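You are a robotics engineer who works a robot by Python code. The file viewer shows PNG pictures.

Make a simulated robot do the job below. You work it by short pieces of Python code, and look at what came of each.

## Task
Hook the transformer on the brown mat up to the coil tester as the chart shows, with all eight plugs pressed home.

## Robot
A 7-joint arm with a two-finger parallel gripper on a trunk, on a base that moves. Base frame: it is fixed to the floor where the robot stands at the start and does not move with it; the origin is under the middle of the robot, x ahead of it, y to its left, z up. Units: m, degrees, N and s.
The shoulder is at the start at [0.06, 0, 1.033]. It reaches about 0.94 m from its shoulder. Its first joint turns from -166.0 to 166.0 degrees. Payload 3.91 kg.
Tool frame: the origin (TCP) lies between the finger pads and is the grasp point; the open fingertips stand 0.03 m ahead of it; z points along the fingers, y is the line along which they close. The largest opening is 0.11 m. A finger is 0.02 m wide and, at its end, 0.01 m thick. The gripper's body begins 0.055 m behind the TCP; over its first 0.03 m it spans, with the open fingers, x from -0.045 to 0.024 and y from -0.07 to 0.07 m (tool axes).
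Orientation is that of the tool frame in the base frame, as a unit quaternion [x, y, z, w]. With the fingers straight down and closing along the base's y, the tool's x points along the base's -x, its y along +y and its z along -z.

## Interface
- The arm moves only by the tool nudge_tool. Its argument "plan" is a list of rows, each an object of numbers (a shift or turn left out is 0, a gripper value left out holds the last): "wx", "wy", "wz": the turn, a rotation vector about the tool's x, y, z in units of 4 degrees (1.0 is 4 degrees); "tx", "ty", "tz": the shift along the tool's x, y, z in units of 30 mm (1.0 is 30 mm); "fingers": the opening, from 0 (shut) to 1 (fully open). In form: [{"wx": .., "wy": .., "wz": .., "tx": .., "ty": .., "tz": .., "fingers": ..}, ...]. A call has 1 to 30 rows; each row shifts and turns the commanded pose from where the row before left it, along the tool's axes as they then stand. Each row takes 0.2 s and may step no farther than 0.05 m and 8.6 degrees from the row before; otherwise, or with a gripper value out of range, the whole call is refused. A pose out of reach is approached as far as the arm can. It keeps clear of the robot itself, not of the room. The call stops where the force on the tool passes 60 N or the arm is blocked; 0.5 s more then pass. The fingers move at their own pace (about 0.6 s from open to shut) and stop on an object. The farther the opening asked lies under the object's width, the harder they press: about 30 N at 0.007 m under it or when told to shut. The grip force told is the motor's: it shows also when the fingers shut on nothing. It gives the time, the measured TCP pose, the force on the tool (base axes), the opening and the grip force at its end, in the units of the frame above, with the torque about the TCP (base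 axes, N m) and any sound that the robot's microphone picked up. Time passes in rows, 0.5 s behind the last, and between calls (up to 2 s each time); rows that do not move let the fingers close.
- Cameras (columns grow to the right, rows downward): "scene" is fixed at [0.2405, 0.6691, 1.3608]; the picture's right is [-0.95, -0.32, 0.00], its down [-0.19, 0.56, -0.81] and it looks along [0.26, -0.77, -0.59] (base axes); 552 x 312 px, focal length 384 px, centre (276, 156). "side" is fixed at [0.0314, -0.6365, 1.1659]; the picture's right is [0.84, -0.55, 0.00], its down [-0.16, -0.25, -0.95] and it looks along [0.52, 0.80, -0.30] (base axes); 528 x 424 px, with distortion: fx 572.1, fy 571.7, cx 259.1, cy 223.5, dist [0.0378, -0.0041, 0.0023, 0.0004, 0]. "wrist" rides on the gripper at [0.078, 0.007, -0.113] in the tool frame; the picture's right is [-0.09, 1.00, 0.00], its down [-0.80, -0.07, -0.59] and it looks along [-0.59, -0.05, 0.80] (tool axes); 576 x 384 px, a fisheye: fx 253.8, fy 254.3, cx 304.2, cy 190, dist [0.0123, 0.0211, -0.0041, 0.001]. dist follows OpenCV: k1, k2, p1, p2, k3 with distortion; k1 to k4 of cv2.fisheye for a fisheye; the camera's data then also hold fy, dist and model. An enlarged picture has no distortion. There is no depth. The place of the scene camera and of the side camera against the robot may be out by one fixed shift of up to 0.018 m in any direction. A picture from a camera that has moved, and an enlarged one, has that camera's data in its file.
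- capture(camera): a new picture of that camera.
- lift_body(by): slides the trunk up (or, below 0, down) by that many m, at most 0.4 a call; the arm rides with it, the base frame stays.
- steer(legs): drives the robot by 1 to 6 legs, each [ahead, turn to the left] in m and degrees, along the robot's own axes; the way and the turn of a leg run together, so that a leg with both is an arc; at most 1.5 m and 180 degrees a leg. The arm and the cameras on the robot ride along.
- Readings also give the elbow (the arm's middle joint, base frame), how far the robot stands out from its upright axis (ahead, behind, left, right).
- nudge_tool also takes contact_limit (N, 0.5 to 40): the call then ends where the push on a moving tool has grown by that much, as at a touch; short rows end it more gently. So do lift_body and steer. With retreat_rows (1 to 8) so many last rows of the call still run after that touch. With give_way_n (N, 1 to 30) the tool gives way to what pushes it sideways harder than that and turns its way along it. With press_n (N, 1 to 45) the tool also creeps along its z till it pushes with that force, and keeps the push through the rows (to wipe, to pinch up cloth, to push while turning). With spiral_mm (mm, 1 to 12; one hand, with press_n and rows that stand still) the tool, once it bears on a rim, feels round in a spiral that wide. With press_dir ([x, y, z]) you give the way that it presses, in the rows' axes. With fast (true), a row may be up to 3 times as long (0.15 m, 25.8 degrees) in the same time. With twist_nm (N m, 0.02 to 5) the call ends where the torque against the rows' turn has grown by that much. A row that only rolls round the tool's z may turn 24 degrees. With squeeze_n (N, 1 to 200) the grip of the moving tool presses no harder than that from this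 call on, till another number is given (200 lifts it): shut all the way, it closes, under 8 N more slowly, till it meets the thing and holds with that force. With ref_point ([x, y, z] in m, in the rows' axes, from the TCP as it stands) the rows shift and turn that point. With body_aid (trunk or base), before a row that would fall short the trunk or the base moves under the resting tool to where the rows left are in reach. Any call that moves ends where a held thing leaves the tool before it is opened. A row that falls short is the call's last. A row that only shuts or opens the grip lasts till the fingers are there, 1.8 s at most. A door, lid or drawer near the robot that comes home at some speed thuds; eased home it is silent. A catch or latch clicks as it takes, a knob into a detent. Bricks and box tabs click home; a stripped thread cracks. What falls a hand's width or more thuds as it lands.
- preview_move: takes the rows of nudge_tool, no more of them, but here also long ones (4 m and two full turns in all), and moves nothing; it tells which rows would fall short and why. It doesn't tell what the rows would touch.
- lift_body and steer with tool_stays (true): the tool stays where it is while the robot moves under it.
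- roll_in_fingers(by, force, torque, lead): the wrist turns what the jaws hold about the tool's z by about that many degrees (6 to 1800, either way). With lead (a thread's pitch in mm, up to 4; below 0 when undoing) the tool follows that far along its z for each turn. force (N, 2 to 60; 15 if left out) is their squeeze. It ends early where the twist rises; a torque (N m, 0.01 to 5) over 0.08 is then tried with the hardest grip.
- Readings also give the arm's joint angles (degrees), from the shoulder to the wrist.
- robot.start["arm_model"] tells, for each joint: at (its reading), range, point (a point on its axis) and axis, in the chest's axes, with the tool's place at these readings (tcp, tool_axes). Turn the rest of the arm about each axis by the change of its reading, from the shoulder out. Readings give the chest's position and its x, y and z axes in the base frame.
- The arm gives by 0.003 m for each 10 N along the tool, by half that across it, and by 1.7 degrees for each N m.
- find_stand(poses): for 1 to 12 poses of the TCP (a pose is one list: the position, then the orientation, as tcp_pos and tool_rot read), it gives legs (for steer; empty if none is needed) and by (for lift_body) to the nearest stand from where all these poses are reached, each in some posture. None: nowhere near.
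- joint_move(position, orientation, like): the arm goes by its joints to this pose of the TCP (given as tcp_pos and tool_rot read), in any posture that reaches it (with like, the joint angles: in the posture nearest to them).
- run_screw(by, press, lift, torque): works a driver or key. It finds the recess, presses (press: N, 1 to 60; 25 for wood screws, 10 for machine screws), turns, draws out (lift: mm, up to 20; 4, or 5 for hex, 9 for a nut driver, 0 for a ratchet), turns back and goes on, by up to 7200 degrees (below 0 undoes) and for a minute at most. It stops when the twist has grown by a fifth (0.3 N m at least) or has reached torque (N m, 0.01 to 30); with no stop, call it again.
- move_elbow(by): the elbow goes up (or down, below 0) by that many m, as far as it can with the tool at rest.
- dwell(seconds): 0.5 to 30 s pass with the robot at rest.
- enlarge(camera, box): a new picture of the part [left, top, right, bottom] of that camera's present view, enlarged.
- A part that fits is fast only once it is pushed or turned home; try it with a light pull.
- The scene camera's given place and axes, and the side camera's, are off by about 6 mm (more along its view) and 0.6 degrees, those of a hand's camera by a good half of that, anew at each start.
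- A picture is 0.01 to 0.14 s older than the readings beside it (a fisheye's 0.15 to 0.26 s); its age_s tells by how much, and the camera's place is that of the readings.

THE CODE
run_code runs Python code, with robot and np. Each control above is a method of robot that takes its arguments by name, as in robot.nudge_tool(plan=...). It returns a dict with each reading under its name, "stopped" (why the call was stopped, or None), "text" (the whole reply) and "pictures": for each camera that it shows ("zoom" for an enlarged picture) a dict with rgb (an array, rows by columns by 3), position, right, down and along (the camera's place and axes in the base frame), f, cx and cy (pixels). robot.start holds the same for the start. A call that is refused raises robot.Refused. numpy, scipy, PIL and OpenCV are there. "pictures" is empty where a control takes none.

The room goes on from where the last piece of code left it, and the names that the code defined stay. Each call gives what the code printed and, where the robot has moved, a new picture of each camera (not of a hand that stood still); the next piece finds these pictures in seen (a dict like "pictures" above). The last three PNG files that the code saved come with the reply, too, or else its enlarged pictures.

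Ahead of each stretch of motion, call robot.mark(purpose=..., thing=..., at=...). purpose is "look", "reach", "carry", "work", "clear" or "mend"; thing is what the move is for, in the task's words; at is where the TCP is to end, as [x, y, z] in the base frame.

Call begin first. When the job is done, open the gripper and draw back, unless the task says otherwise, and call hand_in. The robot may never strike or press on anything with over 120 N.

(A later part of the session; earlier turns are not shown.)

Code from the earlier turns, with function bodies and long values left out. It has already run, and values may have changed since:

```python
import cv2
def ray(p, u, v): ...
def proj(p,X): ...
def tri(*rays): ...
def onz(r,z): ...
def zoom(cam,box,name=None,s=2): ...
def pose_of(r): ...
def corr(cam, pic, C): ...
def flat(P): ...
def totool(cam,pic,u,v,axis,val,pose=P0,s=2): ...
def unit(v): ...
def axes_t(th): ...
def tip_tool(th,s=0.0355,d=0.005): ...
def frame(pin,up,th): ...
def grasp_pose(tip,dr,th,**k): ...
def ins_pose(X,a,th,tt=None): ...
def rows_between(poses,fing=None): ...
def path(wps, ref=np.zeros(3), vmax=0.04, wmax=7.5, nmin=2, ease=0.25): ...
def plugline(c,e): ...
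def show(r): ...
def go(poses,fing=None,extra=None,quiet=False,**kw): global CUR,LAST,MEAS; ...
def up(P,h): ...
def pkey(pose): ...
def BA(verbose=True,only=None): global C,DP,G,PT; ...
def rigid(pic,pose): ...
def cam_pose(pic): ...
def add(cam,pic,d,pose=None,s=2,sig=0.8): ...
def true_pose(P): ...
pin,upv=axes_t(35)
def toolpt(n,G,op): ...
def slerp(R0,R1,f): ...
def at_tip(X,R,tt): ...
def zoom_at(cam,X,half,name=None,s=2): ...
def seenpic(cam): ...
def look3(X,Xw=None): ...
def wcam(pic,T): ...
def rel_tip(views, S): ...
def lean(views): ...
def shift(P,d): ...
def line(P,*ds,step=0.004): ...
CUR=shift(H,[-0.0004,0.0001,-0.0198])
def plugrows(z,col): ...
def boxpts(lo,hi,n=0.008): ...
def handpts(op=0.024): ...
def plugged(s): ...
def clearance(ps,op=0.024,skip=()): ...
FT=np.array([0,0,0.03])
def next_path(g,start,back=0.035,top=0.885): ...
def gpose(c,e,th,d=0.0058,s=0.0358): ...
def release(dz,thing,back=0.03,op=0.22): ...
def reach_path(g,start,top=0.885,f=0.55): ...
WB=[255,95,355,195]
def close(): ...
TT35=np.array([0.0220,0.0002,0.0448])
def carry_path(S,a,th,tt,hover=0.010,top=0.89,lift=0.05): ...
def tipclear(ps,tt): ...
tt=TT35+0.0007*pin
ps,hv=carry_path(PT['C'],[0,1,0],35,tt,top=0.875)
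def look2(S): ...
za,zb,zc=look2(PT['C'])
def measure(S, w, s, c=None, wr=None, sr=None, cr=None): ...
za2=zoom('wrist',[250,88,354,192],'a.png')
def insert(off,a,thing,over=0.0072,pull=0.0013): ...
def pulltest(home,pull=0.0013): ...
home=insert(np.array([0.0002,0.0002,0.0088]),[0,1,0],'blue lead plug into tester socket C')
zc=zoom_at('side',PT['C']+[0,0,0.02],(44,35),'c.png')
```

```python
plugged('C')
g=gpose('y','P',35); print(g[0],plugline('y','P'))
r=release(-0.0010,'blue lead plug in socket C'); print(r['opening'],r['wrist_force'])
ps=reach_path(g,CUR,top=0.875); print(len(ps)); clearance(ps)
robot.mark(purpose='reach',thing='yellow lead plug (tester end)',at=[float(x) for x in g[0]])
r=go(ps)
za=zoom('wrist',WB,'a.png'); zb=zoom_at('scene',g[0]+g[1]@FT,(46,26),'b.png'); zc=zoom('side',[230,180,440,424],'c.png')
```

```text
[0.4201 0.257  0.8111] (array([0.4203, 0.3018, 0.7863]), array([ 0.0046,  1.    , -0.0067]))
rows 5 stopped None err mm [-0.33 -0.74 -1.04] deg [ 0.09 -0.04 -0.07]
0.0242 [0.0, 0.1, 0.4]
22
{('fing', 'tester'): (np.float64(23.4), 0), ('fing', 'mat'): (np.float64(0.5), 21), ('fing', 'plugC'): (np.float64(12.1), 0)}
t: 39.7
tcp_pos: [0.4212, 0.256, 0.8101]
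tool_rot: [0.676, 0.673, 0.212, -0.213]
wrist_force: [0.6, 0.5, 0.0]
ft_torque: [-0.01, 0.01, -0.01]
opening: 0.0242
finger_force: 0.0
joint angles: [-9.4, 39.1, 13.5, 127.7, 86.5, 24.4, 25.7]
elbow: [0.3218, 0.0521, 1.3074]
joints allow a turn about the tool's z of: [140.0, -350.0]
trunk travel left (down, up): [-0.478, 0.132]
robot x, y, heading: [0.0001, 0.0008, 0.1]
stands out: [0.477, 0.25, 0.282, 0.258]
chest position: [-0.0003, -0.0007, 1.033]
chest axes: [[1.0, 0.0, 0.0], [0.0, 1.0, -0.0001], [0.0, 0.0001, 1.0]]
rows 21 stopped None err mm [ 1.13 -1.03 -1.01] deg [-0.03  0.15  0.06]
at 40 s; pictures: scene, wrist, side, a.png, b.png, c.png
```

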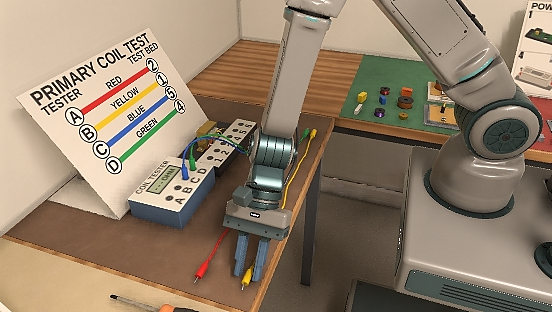

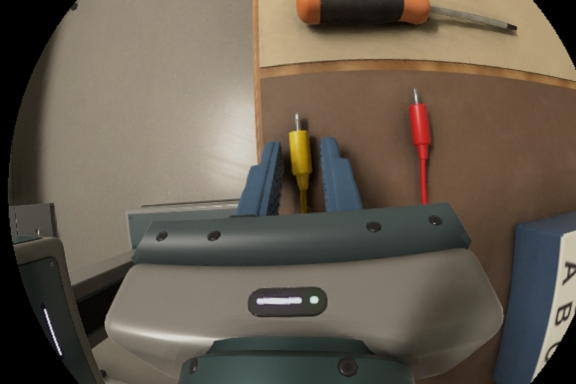

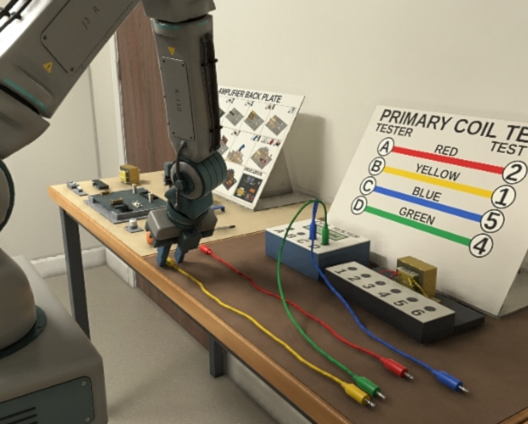

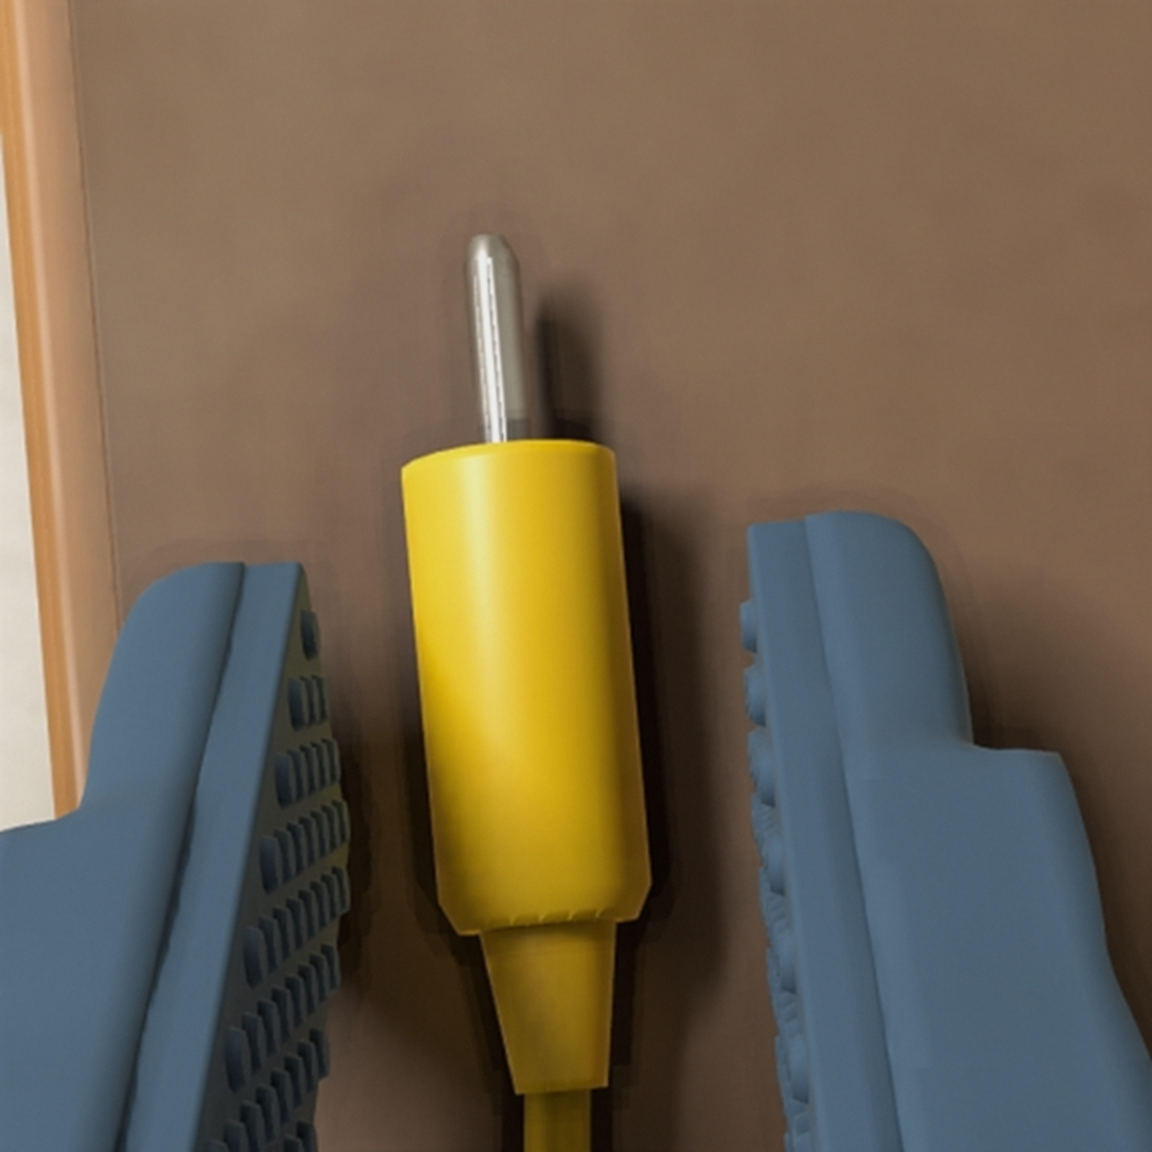

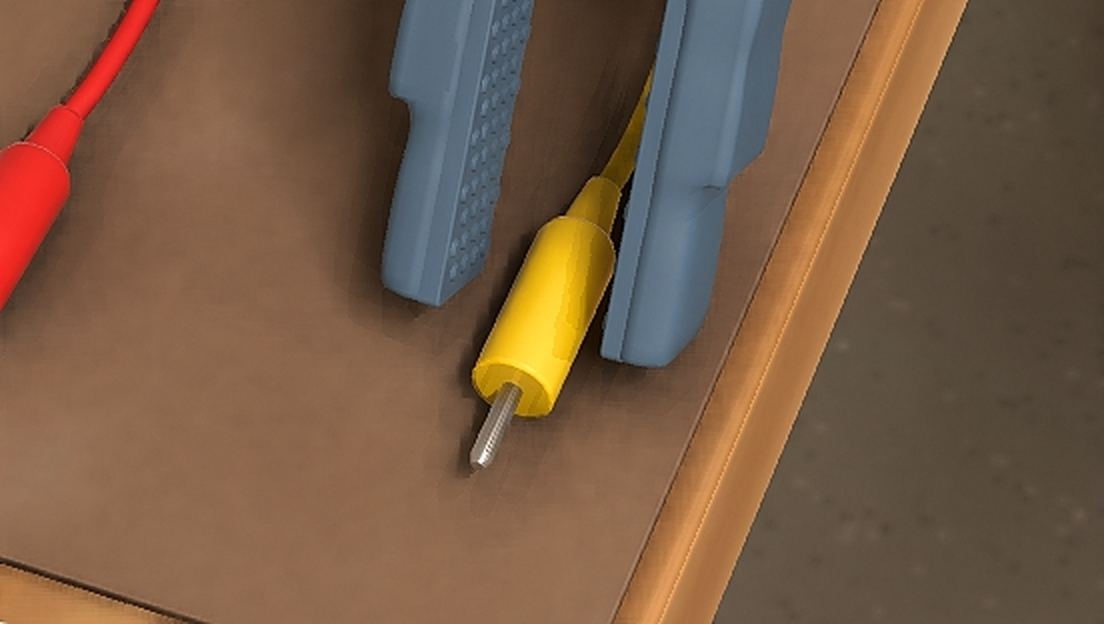

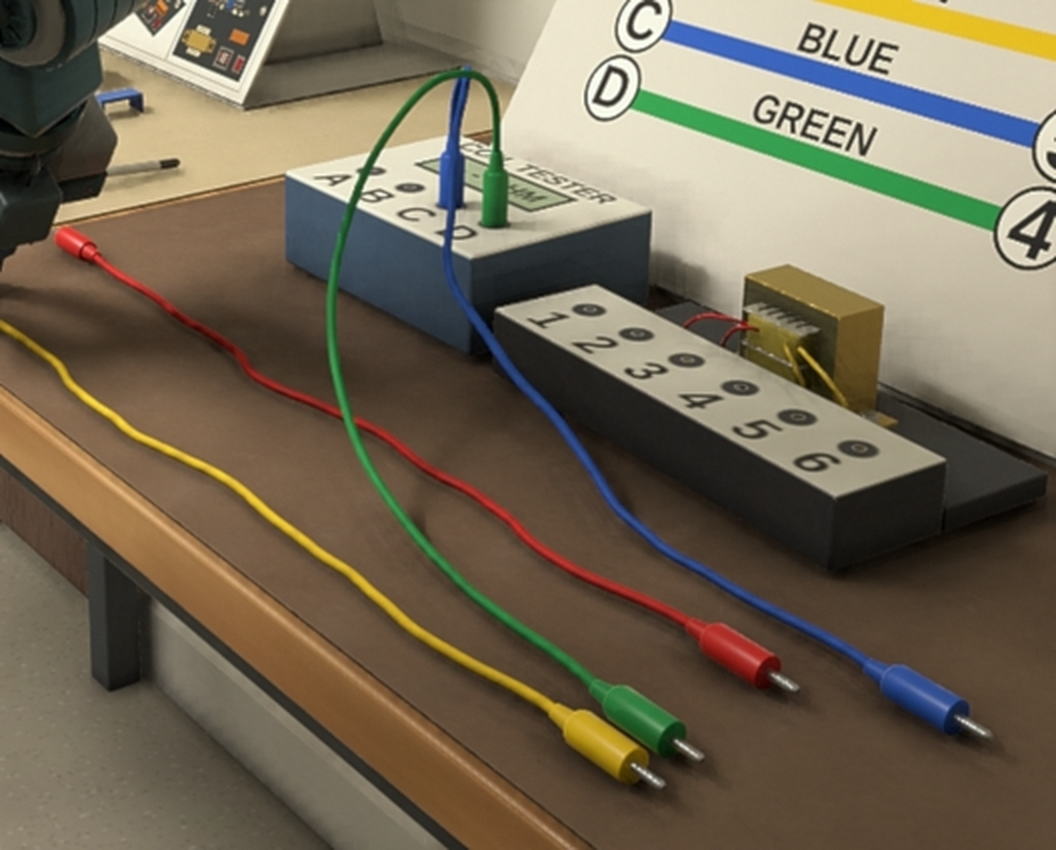

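```python
r=go([CUR,shift(CUR,[-0.0008,0,0])],fing=[0.17],extra=[dict(fingers=0.0)],quiet=True); print(r['opening'],r['finger_force'],r['wrist_force'])
tt=np.array([0.0228,0.0003,0.0452])
ps,hv=carry_path(PT['B'],[0,1,0],35,tt,top=0.862,lift=0.03)
print(len(ps)); clearance(ps,0.012); tipclear(ps,tt)
if 0.0105<r['opening']<0.0125:
    robot.mark(purpose='carry',thing='yellow lead plug to tester socket B',at=[float(x) for x in hv[0]])
    r=go(ps,extra=[{}])
za,zb,zc=look2(PT['B'])
```

```text
rows 2 stopped None err mm [ 0.13  0.87 -0.71] deg [-0.03 -0.    0.01]
0.0115 30.0 [0.0, 0.1, -0.7]
20
{('fing', 'mat'): (np.float64(0.5), 0), ('fing', 'plugC'): (np.float64(21.6), 19)}
tip {'tester': (np.float64(9.7), 19), 'mat': (np.float64(6.9), 0), 'plugC': (np.float64(26.9), 19)}
t: 44.8
tcp_pos: [0.6289, 0.1687, 0.8912]
tool_rot: [0.629, 0.627, -0.324, 0.325]
wrist_force: [-0.4, -1.1, 0.2]
ft_torque: [0.0, -0.04, 0.02]
opening: 0.0114
finger_force: 29.8
joint angles: [-51.0, 69.6, -43.8, 63.0, -8.7, 80.8, 116.0]
elbow: [0.3076, 0.2687, 1.1401]
joints allow a turn about the tool's z of: [90.0, -310.0]
trunk travel left (down, up): [-0.478, 0.132]
robot x, y, heading: [0.0001, 0.0008, 0.1]
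stands out: [0.685, 0.25, 0.399, 0.258]
chest position: [-0.0001, -0.0006, 1.033]
chest axes: [[1.0, 0.0, -0.0002], [0.0, 1.0, -0.0002], [0.0002, 0.0002, 1.0]]
rows 20 stopped None err mm [ 0.25 -2.28  0.37] deg [ 0.35 -0.15 -0.11]
at 45 s; pictures: scene, wrist, side, a.png, b.png, c.png
```

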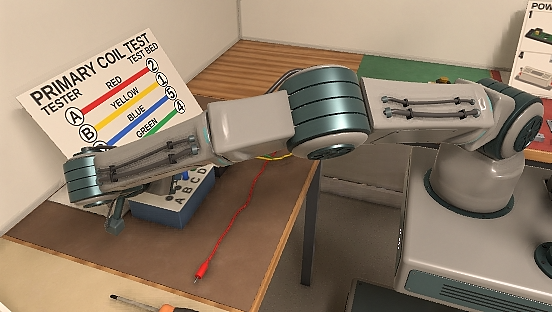

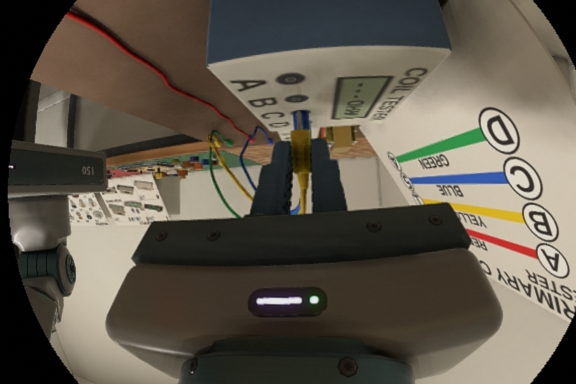

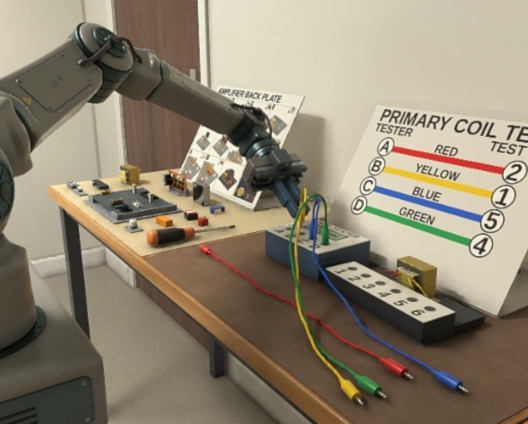

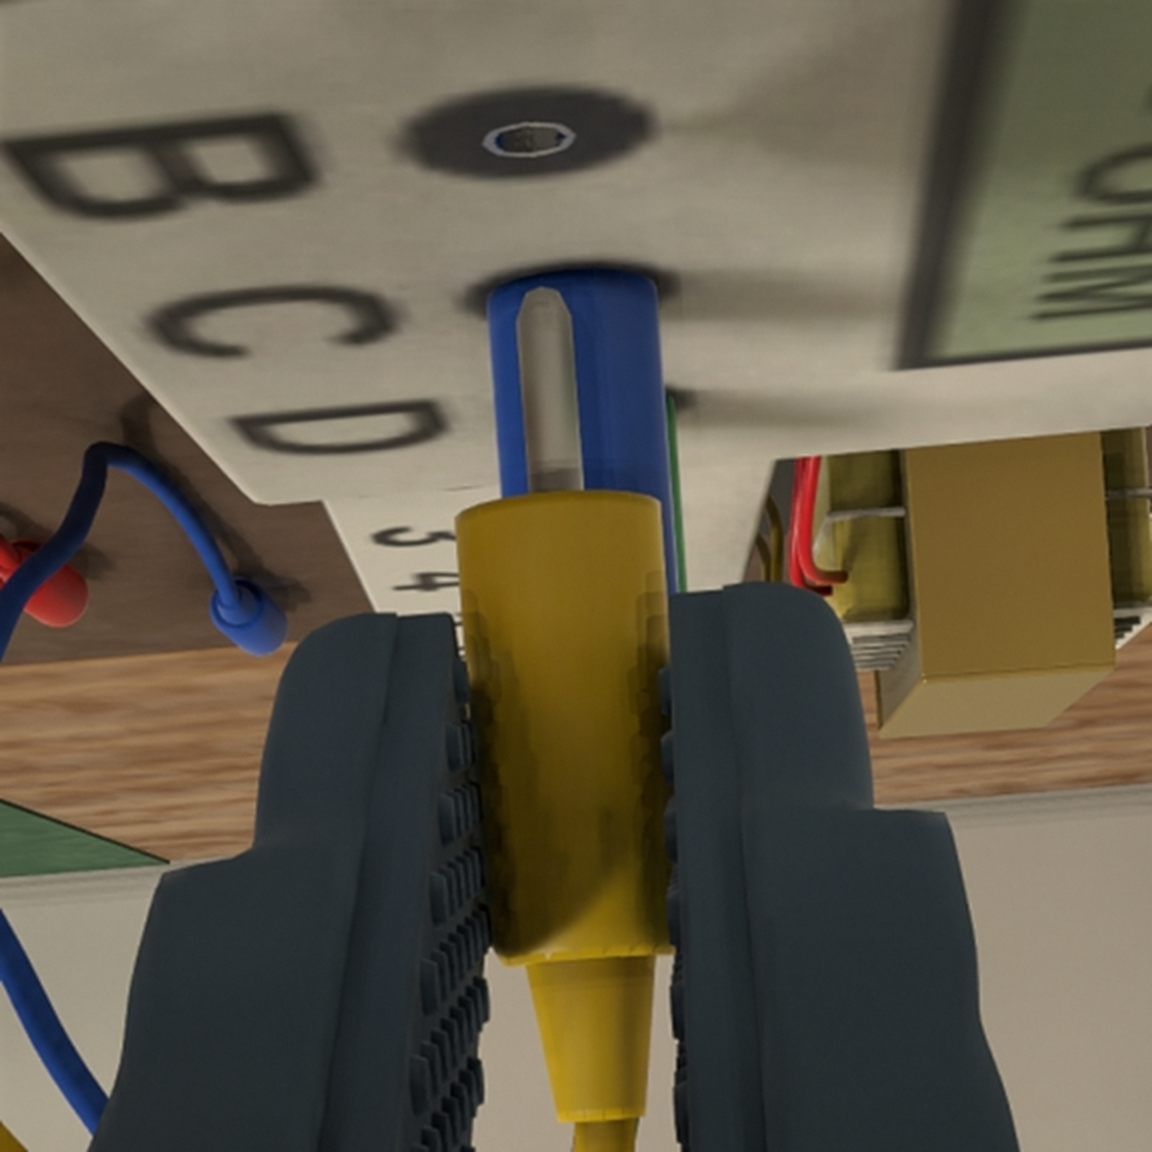

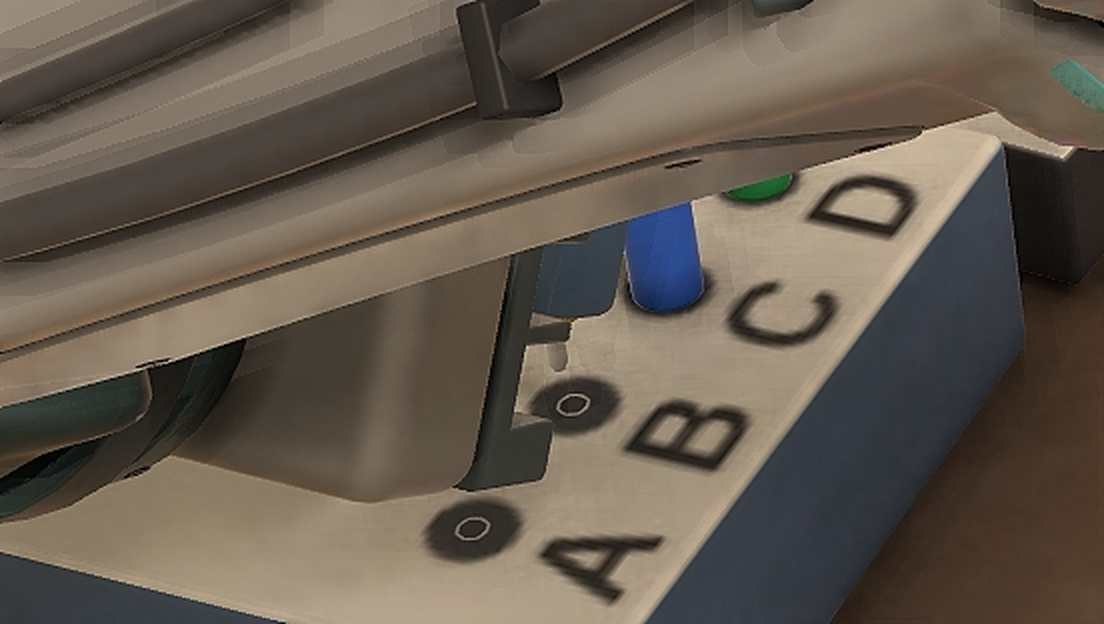

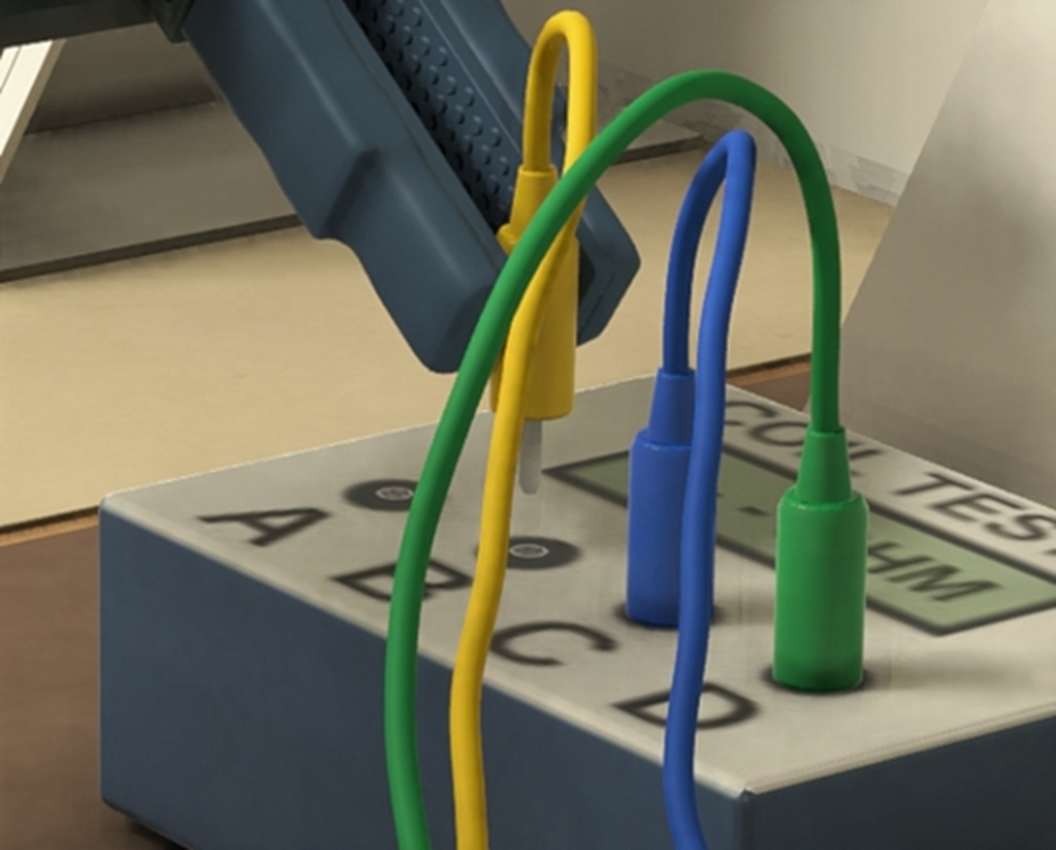

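```python
off,ax=measure(PT['B'],((542,288),(528,139)),((529,493),(528,551)),((560,370),(573,404)),wr=(601,1118),sr=(537,170))
def settle_shift(z_old,box):
    z=zoom('wrist',box)
    a=cv2.cvtColor(z_old['rgb'][:130],cv2.COLOR_RGB2GRAY).astype(np.float32); b=cv2.cvtColor(z['rgb'][:130],cv2.COLOR_RGB2GRAY).astype(np.float32)
    t=a[30:100,190:340]; m=cv2.matchTemplate(b,t,cv2.TM_CCOEFF_NORMED); _,q,_,loc=cv2.minMaxLoc(m)
    print('settled by px',loc[0]-190,loc[1]-30,round(q,2))
settle_shift(za,[250,88,354,192])
if np.abs(off[:2]).max()<0.0015 and np.abs(np.degrees(ax[:2])).max()<2:
    home=insert(off*[0.8,0.6,1],[0,1,0],'yellow lead plug into tester socket B')
    z1=zoom('wrist',[270,105,334,169],'a.png')
    if home is not None: pulltest(home,0.0015)
    z2=zoom('wrist',[270,105,334,169],'b.png'); zc=zoom('side',[230,180,440,424],'c.png')
```

```text
offset mm [0.4  0.99 9.07] res [0.42 0.28 0.42]
   without 0 [0.63 1.07 8.76]
   without 1 [0.11 1.76 9.49]
   without 2 [0.19 0.26 9.24]
lean deg [-0.3  -0.96]
tip in tool (cmd) [0.0241 0.0007 0.0449]
settled by px -4 7 1.0
rows 5 stopped None err mm [ 1.07 -0.49  1.03] deg [ 0.09 -0.26 -0.14]
entry [0.1, -0.3, 3.1]
rows 8 stopped None err mm [2.17 0.91 5.33] deg [-0.52 -0.51 -0.1 ]
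press [1.38, 1.44, 16.6] ['heard: snap']
rows 5 stopped None err mm [ 2.47 -0.59 -3.07] deg [ 0.09 -0.11 -0.22]
pull [0.1, -0.24, -2.17] []
at 49 s; pictures: scene, wrist, side, a.png, b.png, c.png
```

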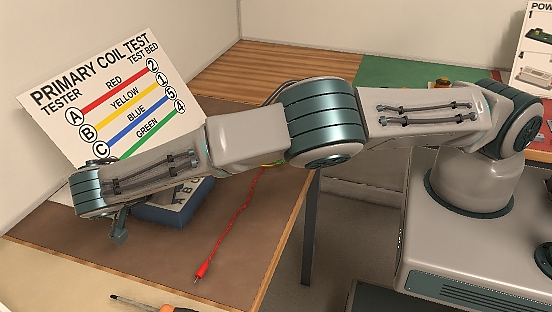

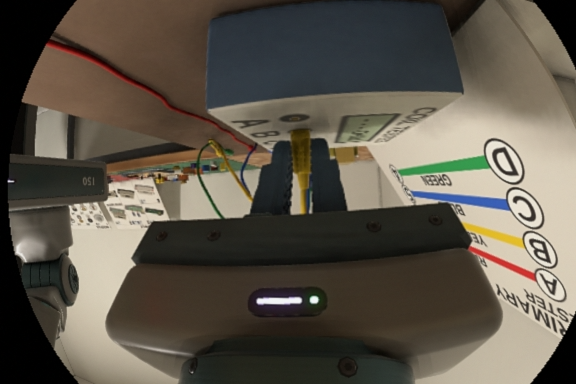

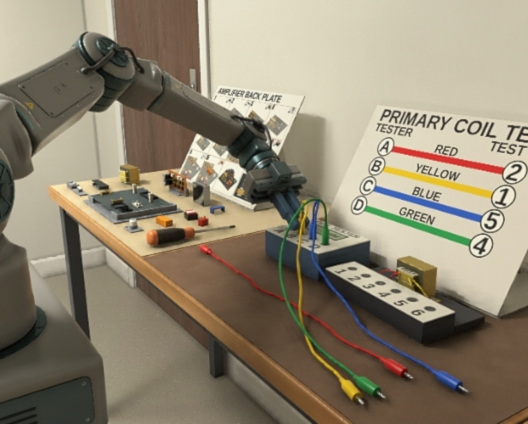

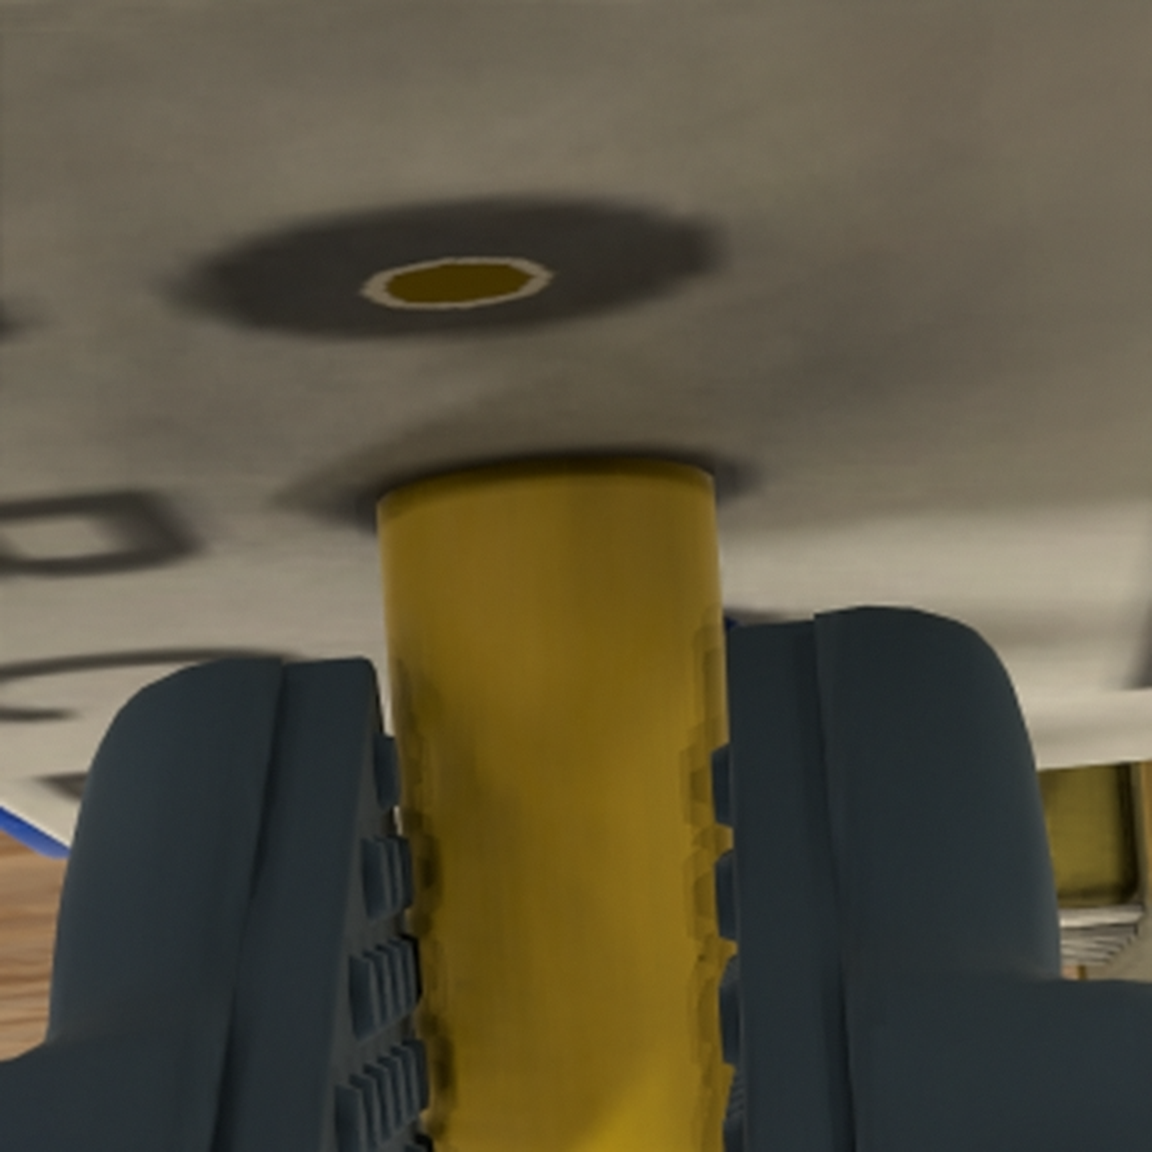

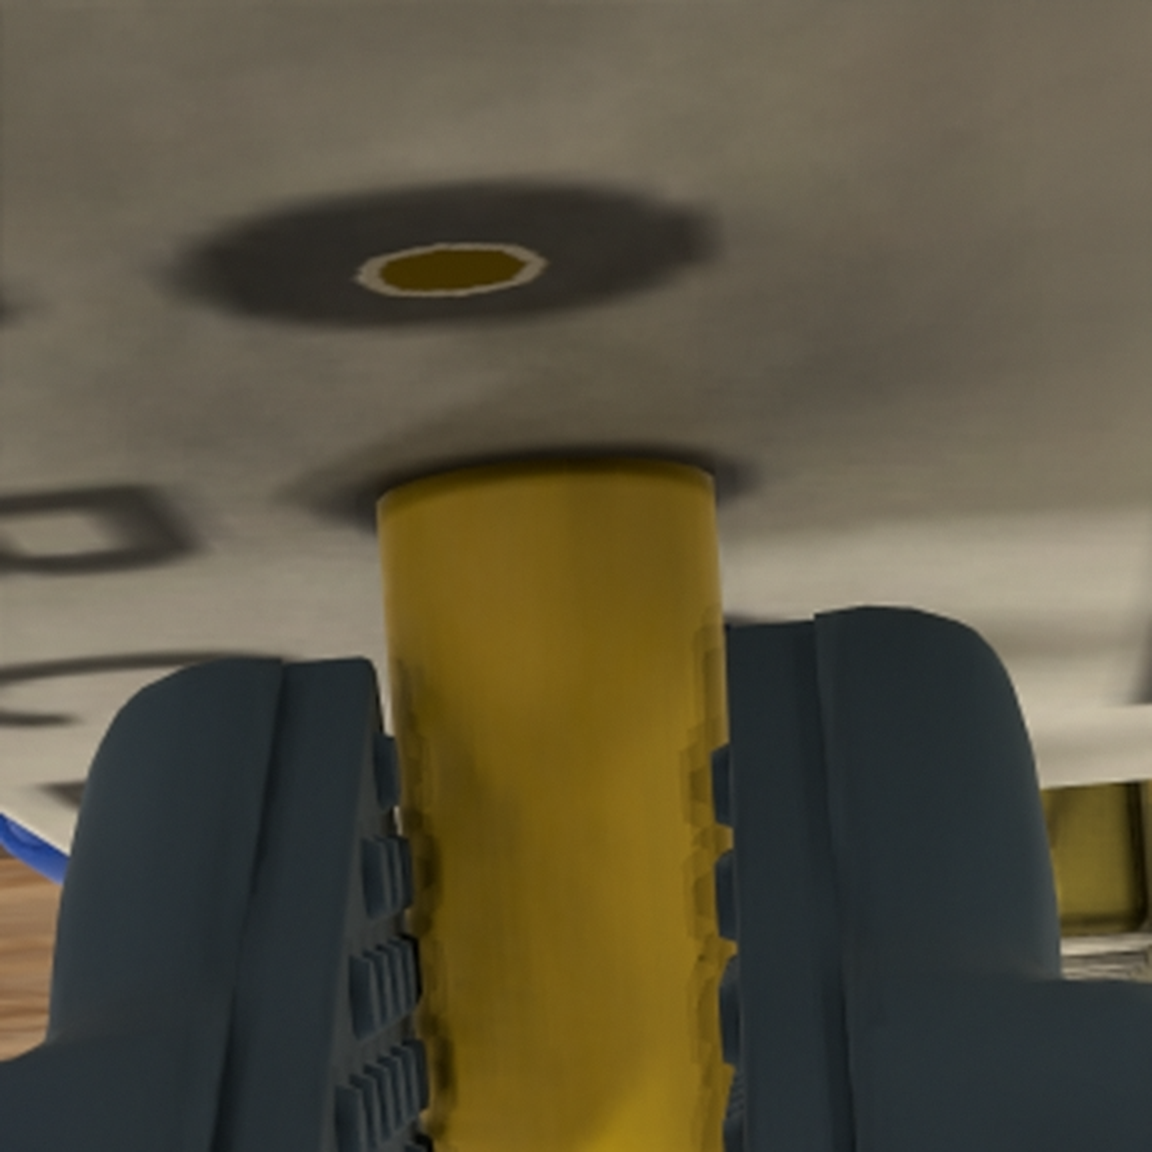

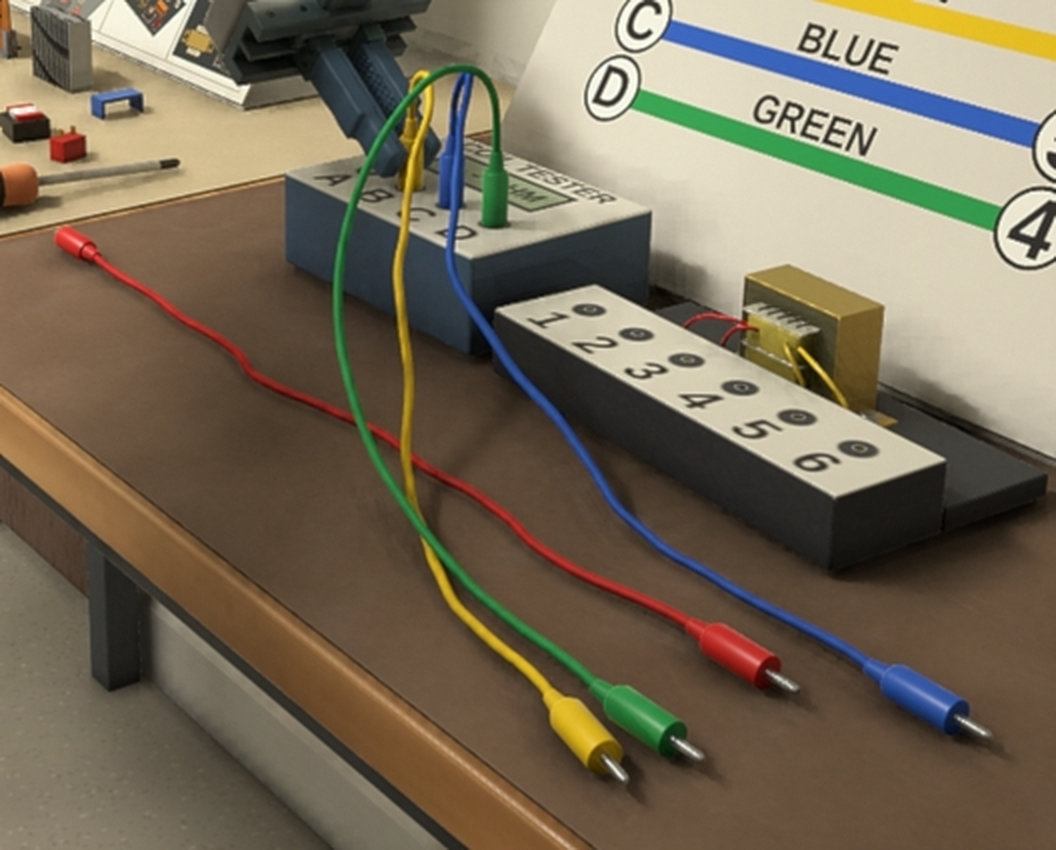

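```python
plugged('B')
g=gpose('r','P',35,s=0.0353); print(g[0],plugline('r','P'))
r=release(-0.0011,'yellow lead plug in socket B'); print(r['opening'],r['wrist_force'])
ps=reach_path(g,CUR,top=0.875); print(len(ps)); clearance(ps)
robot.mark(purpose='reach',thing='red lead plug (tester end)',at=[float(x) for x in g[0]])
r=go(ps)
za=zoom('wrist',WB,'a.png'); zb=zoom('scene',[150,105,340,215],'b.png')
```

```text
[0.5046 0.2716 0.8111] (array([0.5053, 0.3159, 0.7864]), array([ 0.0148,  0.9999, -0.0078]))
rows 5 stopped None err mm [-0.03  0.14 -0.57] deg [ 0.2  -0.15 -0.11]
0.0248 [-0.4, 0.3, -0.5]
22
{('fing', 'tester'): (np.float64(23.5), 0), ('fing', 'mat'): (np.float64(0.5), 21), ('fing', 'plugB'): (np.float64(11.5), 0)}
t: 55.3
tcp_pos: [0.5039, 0.2706, 0.8108]
tool_rot: [0.679, 0.67, 0.214, -0.211]
wrist_force: [0.0, 0.9, -0.5]
ft_torque: [-0.03, -0.04, 0.03]
opening: 0.0248
finger_force: 0.0
joint angles: [-10.3, 44.4, 10.9, 112.0, 65.9, 28.1, 47.6]
elbow: [0.3485, 0.0588, 1.2774]
joints allow a turn about the tool's z of: [130.0, -330.0]
trunk travel left (down, up): [-0.478, 0.132]
robot x, y, heading: [0.0001, 0.0008, 0.1]
stands out: [0.563, 0.25, 0.296, 0.258]
chest position: [0.0013, 0.0, 1.0336]
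chest axes: [[1.0, 0.0, 0.0], [0.0, 1.0, -0.0001], [0.0, 0.0001, 1.0]]
rows 21 stopped None err mm [-0.72 -1.03 -0.31] deg [-0.03 -0.01  0.08]
at 55 s; pictures: scene, wrist, side, a.png, b.png
```

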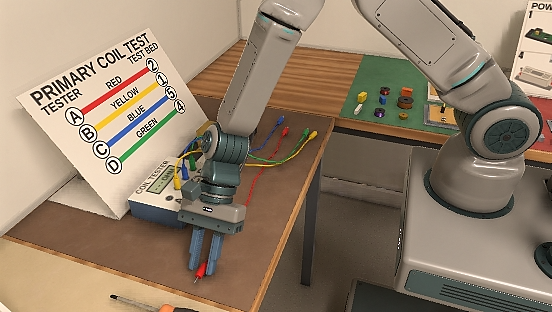

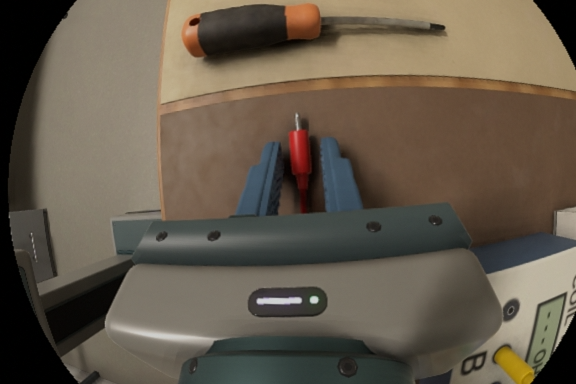

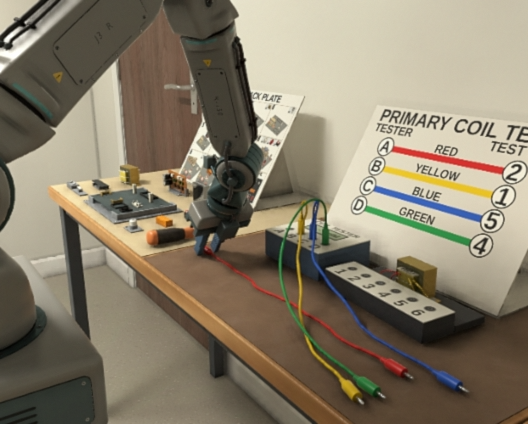

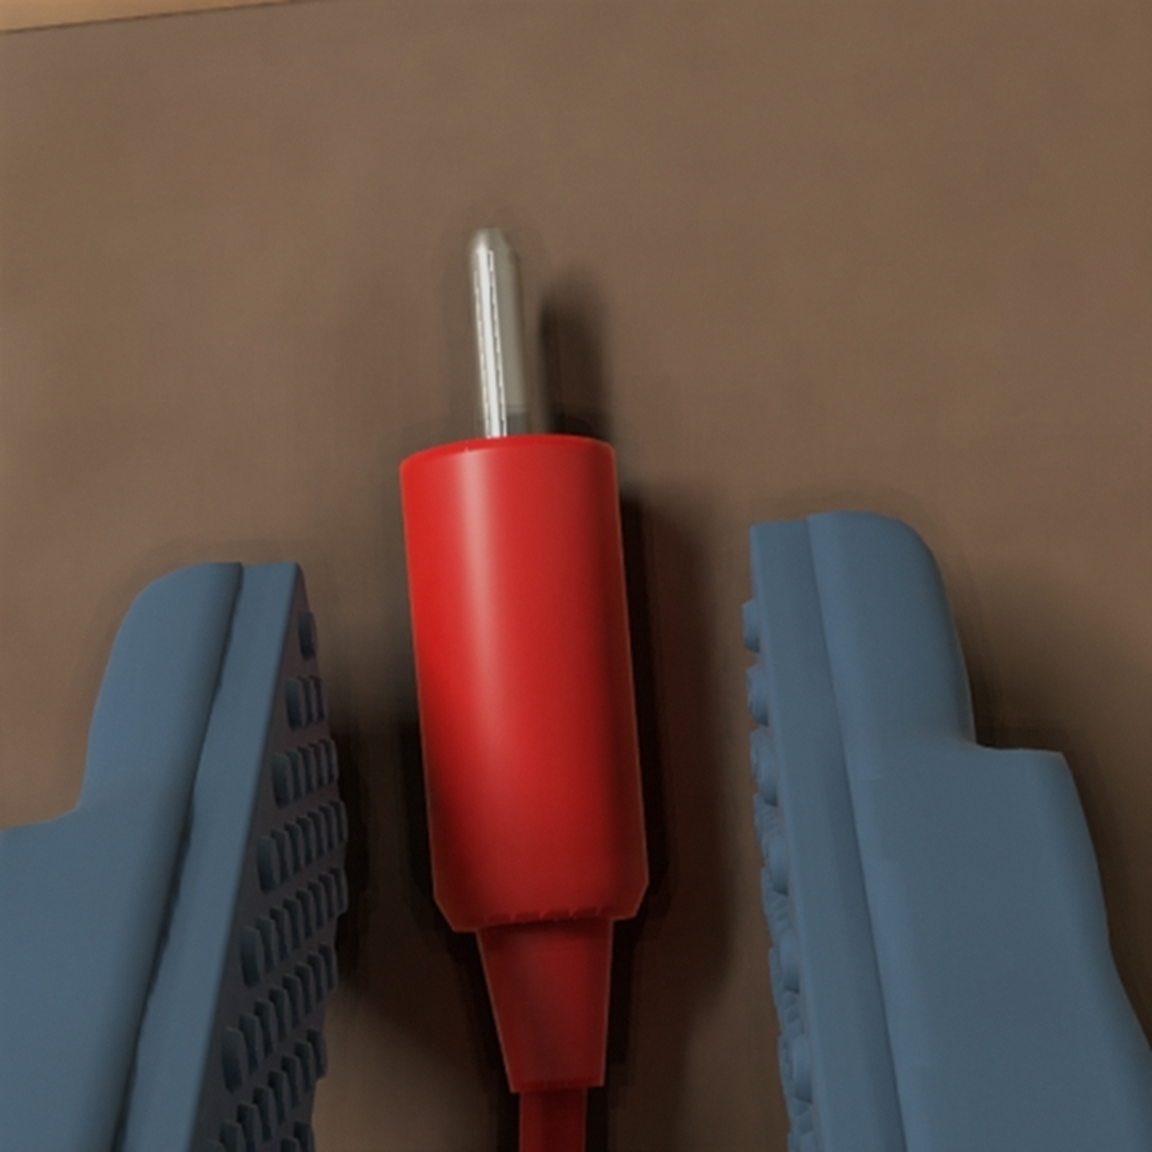

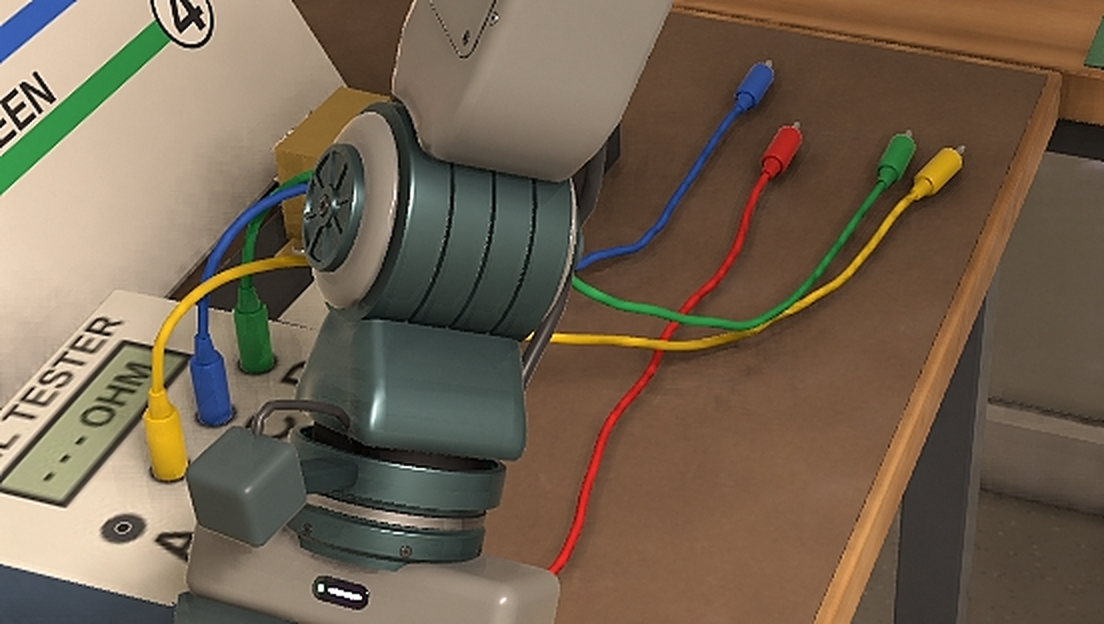

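```python
r=go([CUR,shift(CUR,[-0.0009,0.0004,0])],fing=[0.17],extra=[dict(fingers=0.0)],quiet=True); print(r['opening'],r['finger_force'],r['wrist_force'])
tt=np.array([0.0234,0.0005,0.0450])
ps,hv=carry_path(PT['A'],[0,1,0],35,tt,top=0.865,lift=0.035)
print(len(ps)); clearance(ps,0.012); tipclear(ps,tt)
if 0.0105<r['opening']<0.0125:
    robot.mark(purpose='carry',thing='red lead plug to tester socket A',at=[float(x) for x in hv[0]])
    r=go(ps,extra=[{}])
za,zb,zc=look2(PT['A'])
```

```text
rows 2 stopped None err mm [-0.02 -0.73  0.09] deg [-0.03 -0.01  0.08]
0.0115 30.3 [1.3, 0.4, 0.8]
20
{('fing', 'mat'): (np.float64(0.5), 0), ('fing', 'plugB'): (np.float64(21.4), 19)}
tip {'tester': (np.float64(9.7), 19), 'mat': (np.float64(7.4), 0), 'plugB': (np.float64(27.1), 19)}
t: 60.5
tcp_pos: [0.6282, 0.2045, 0.8888]
tool_rot: [0.628, 0.627, -0.326, 0.327]
wrist_force: [0.8, 0.1, -0.9]
ft_torque: [0.01, -0.03, 0.0]
opening: 0.0115
finger_force: 30.0
joint angles: [-51.1, 71.6, -42.3, 56.6, -8.6, 86.1, 117.3]
elbow: [0.3102, 0.2743, 1.1268]
joints allow a turn about the tool's z of: [80.0, -310.0]
trunk travel left (down, up): [-0.478, 0.132]
robot x, y, heading: [0.0001, 0.0008, 0.1]
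stands out: [0.684, 0.25, 0.434, 0.258]
chest position: [0.0016, 0.0002, 1.0336]
chest axes: [[1.0, 0.0, -0.0003], [0.0, 1.0, -0.0003], [0.0003, 0.0003, 1.0]]
rows 20 stopped None err mm [ 0.16 -0.1  -2.36] deg [ 0.02 -0.11 -0.03]
at 60 s; pictures: scene, wrist, side, a.png, b.png, c.png
```

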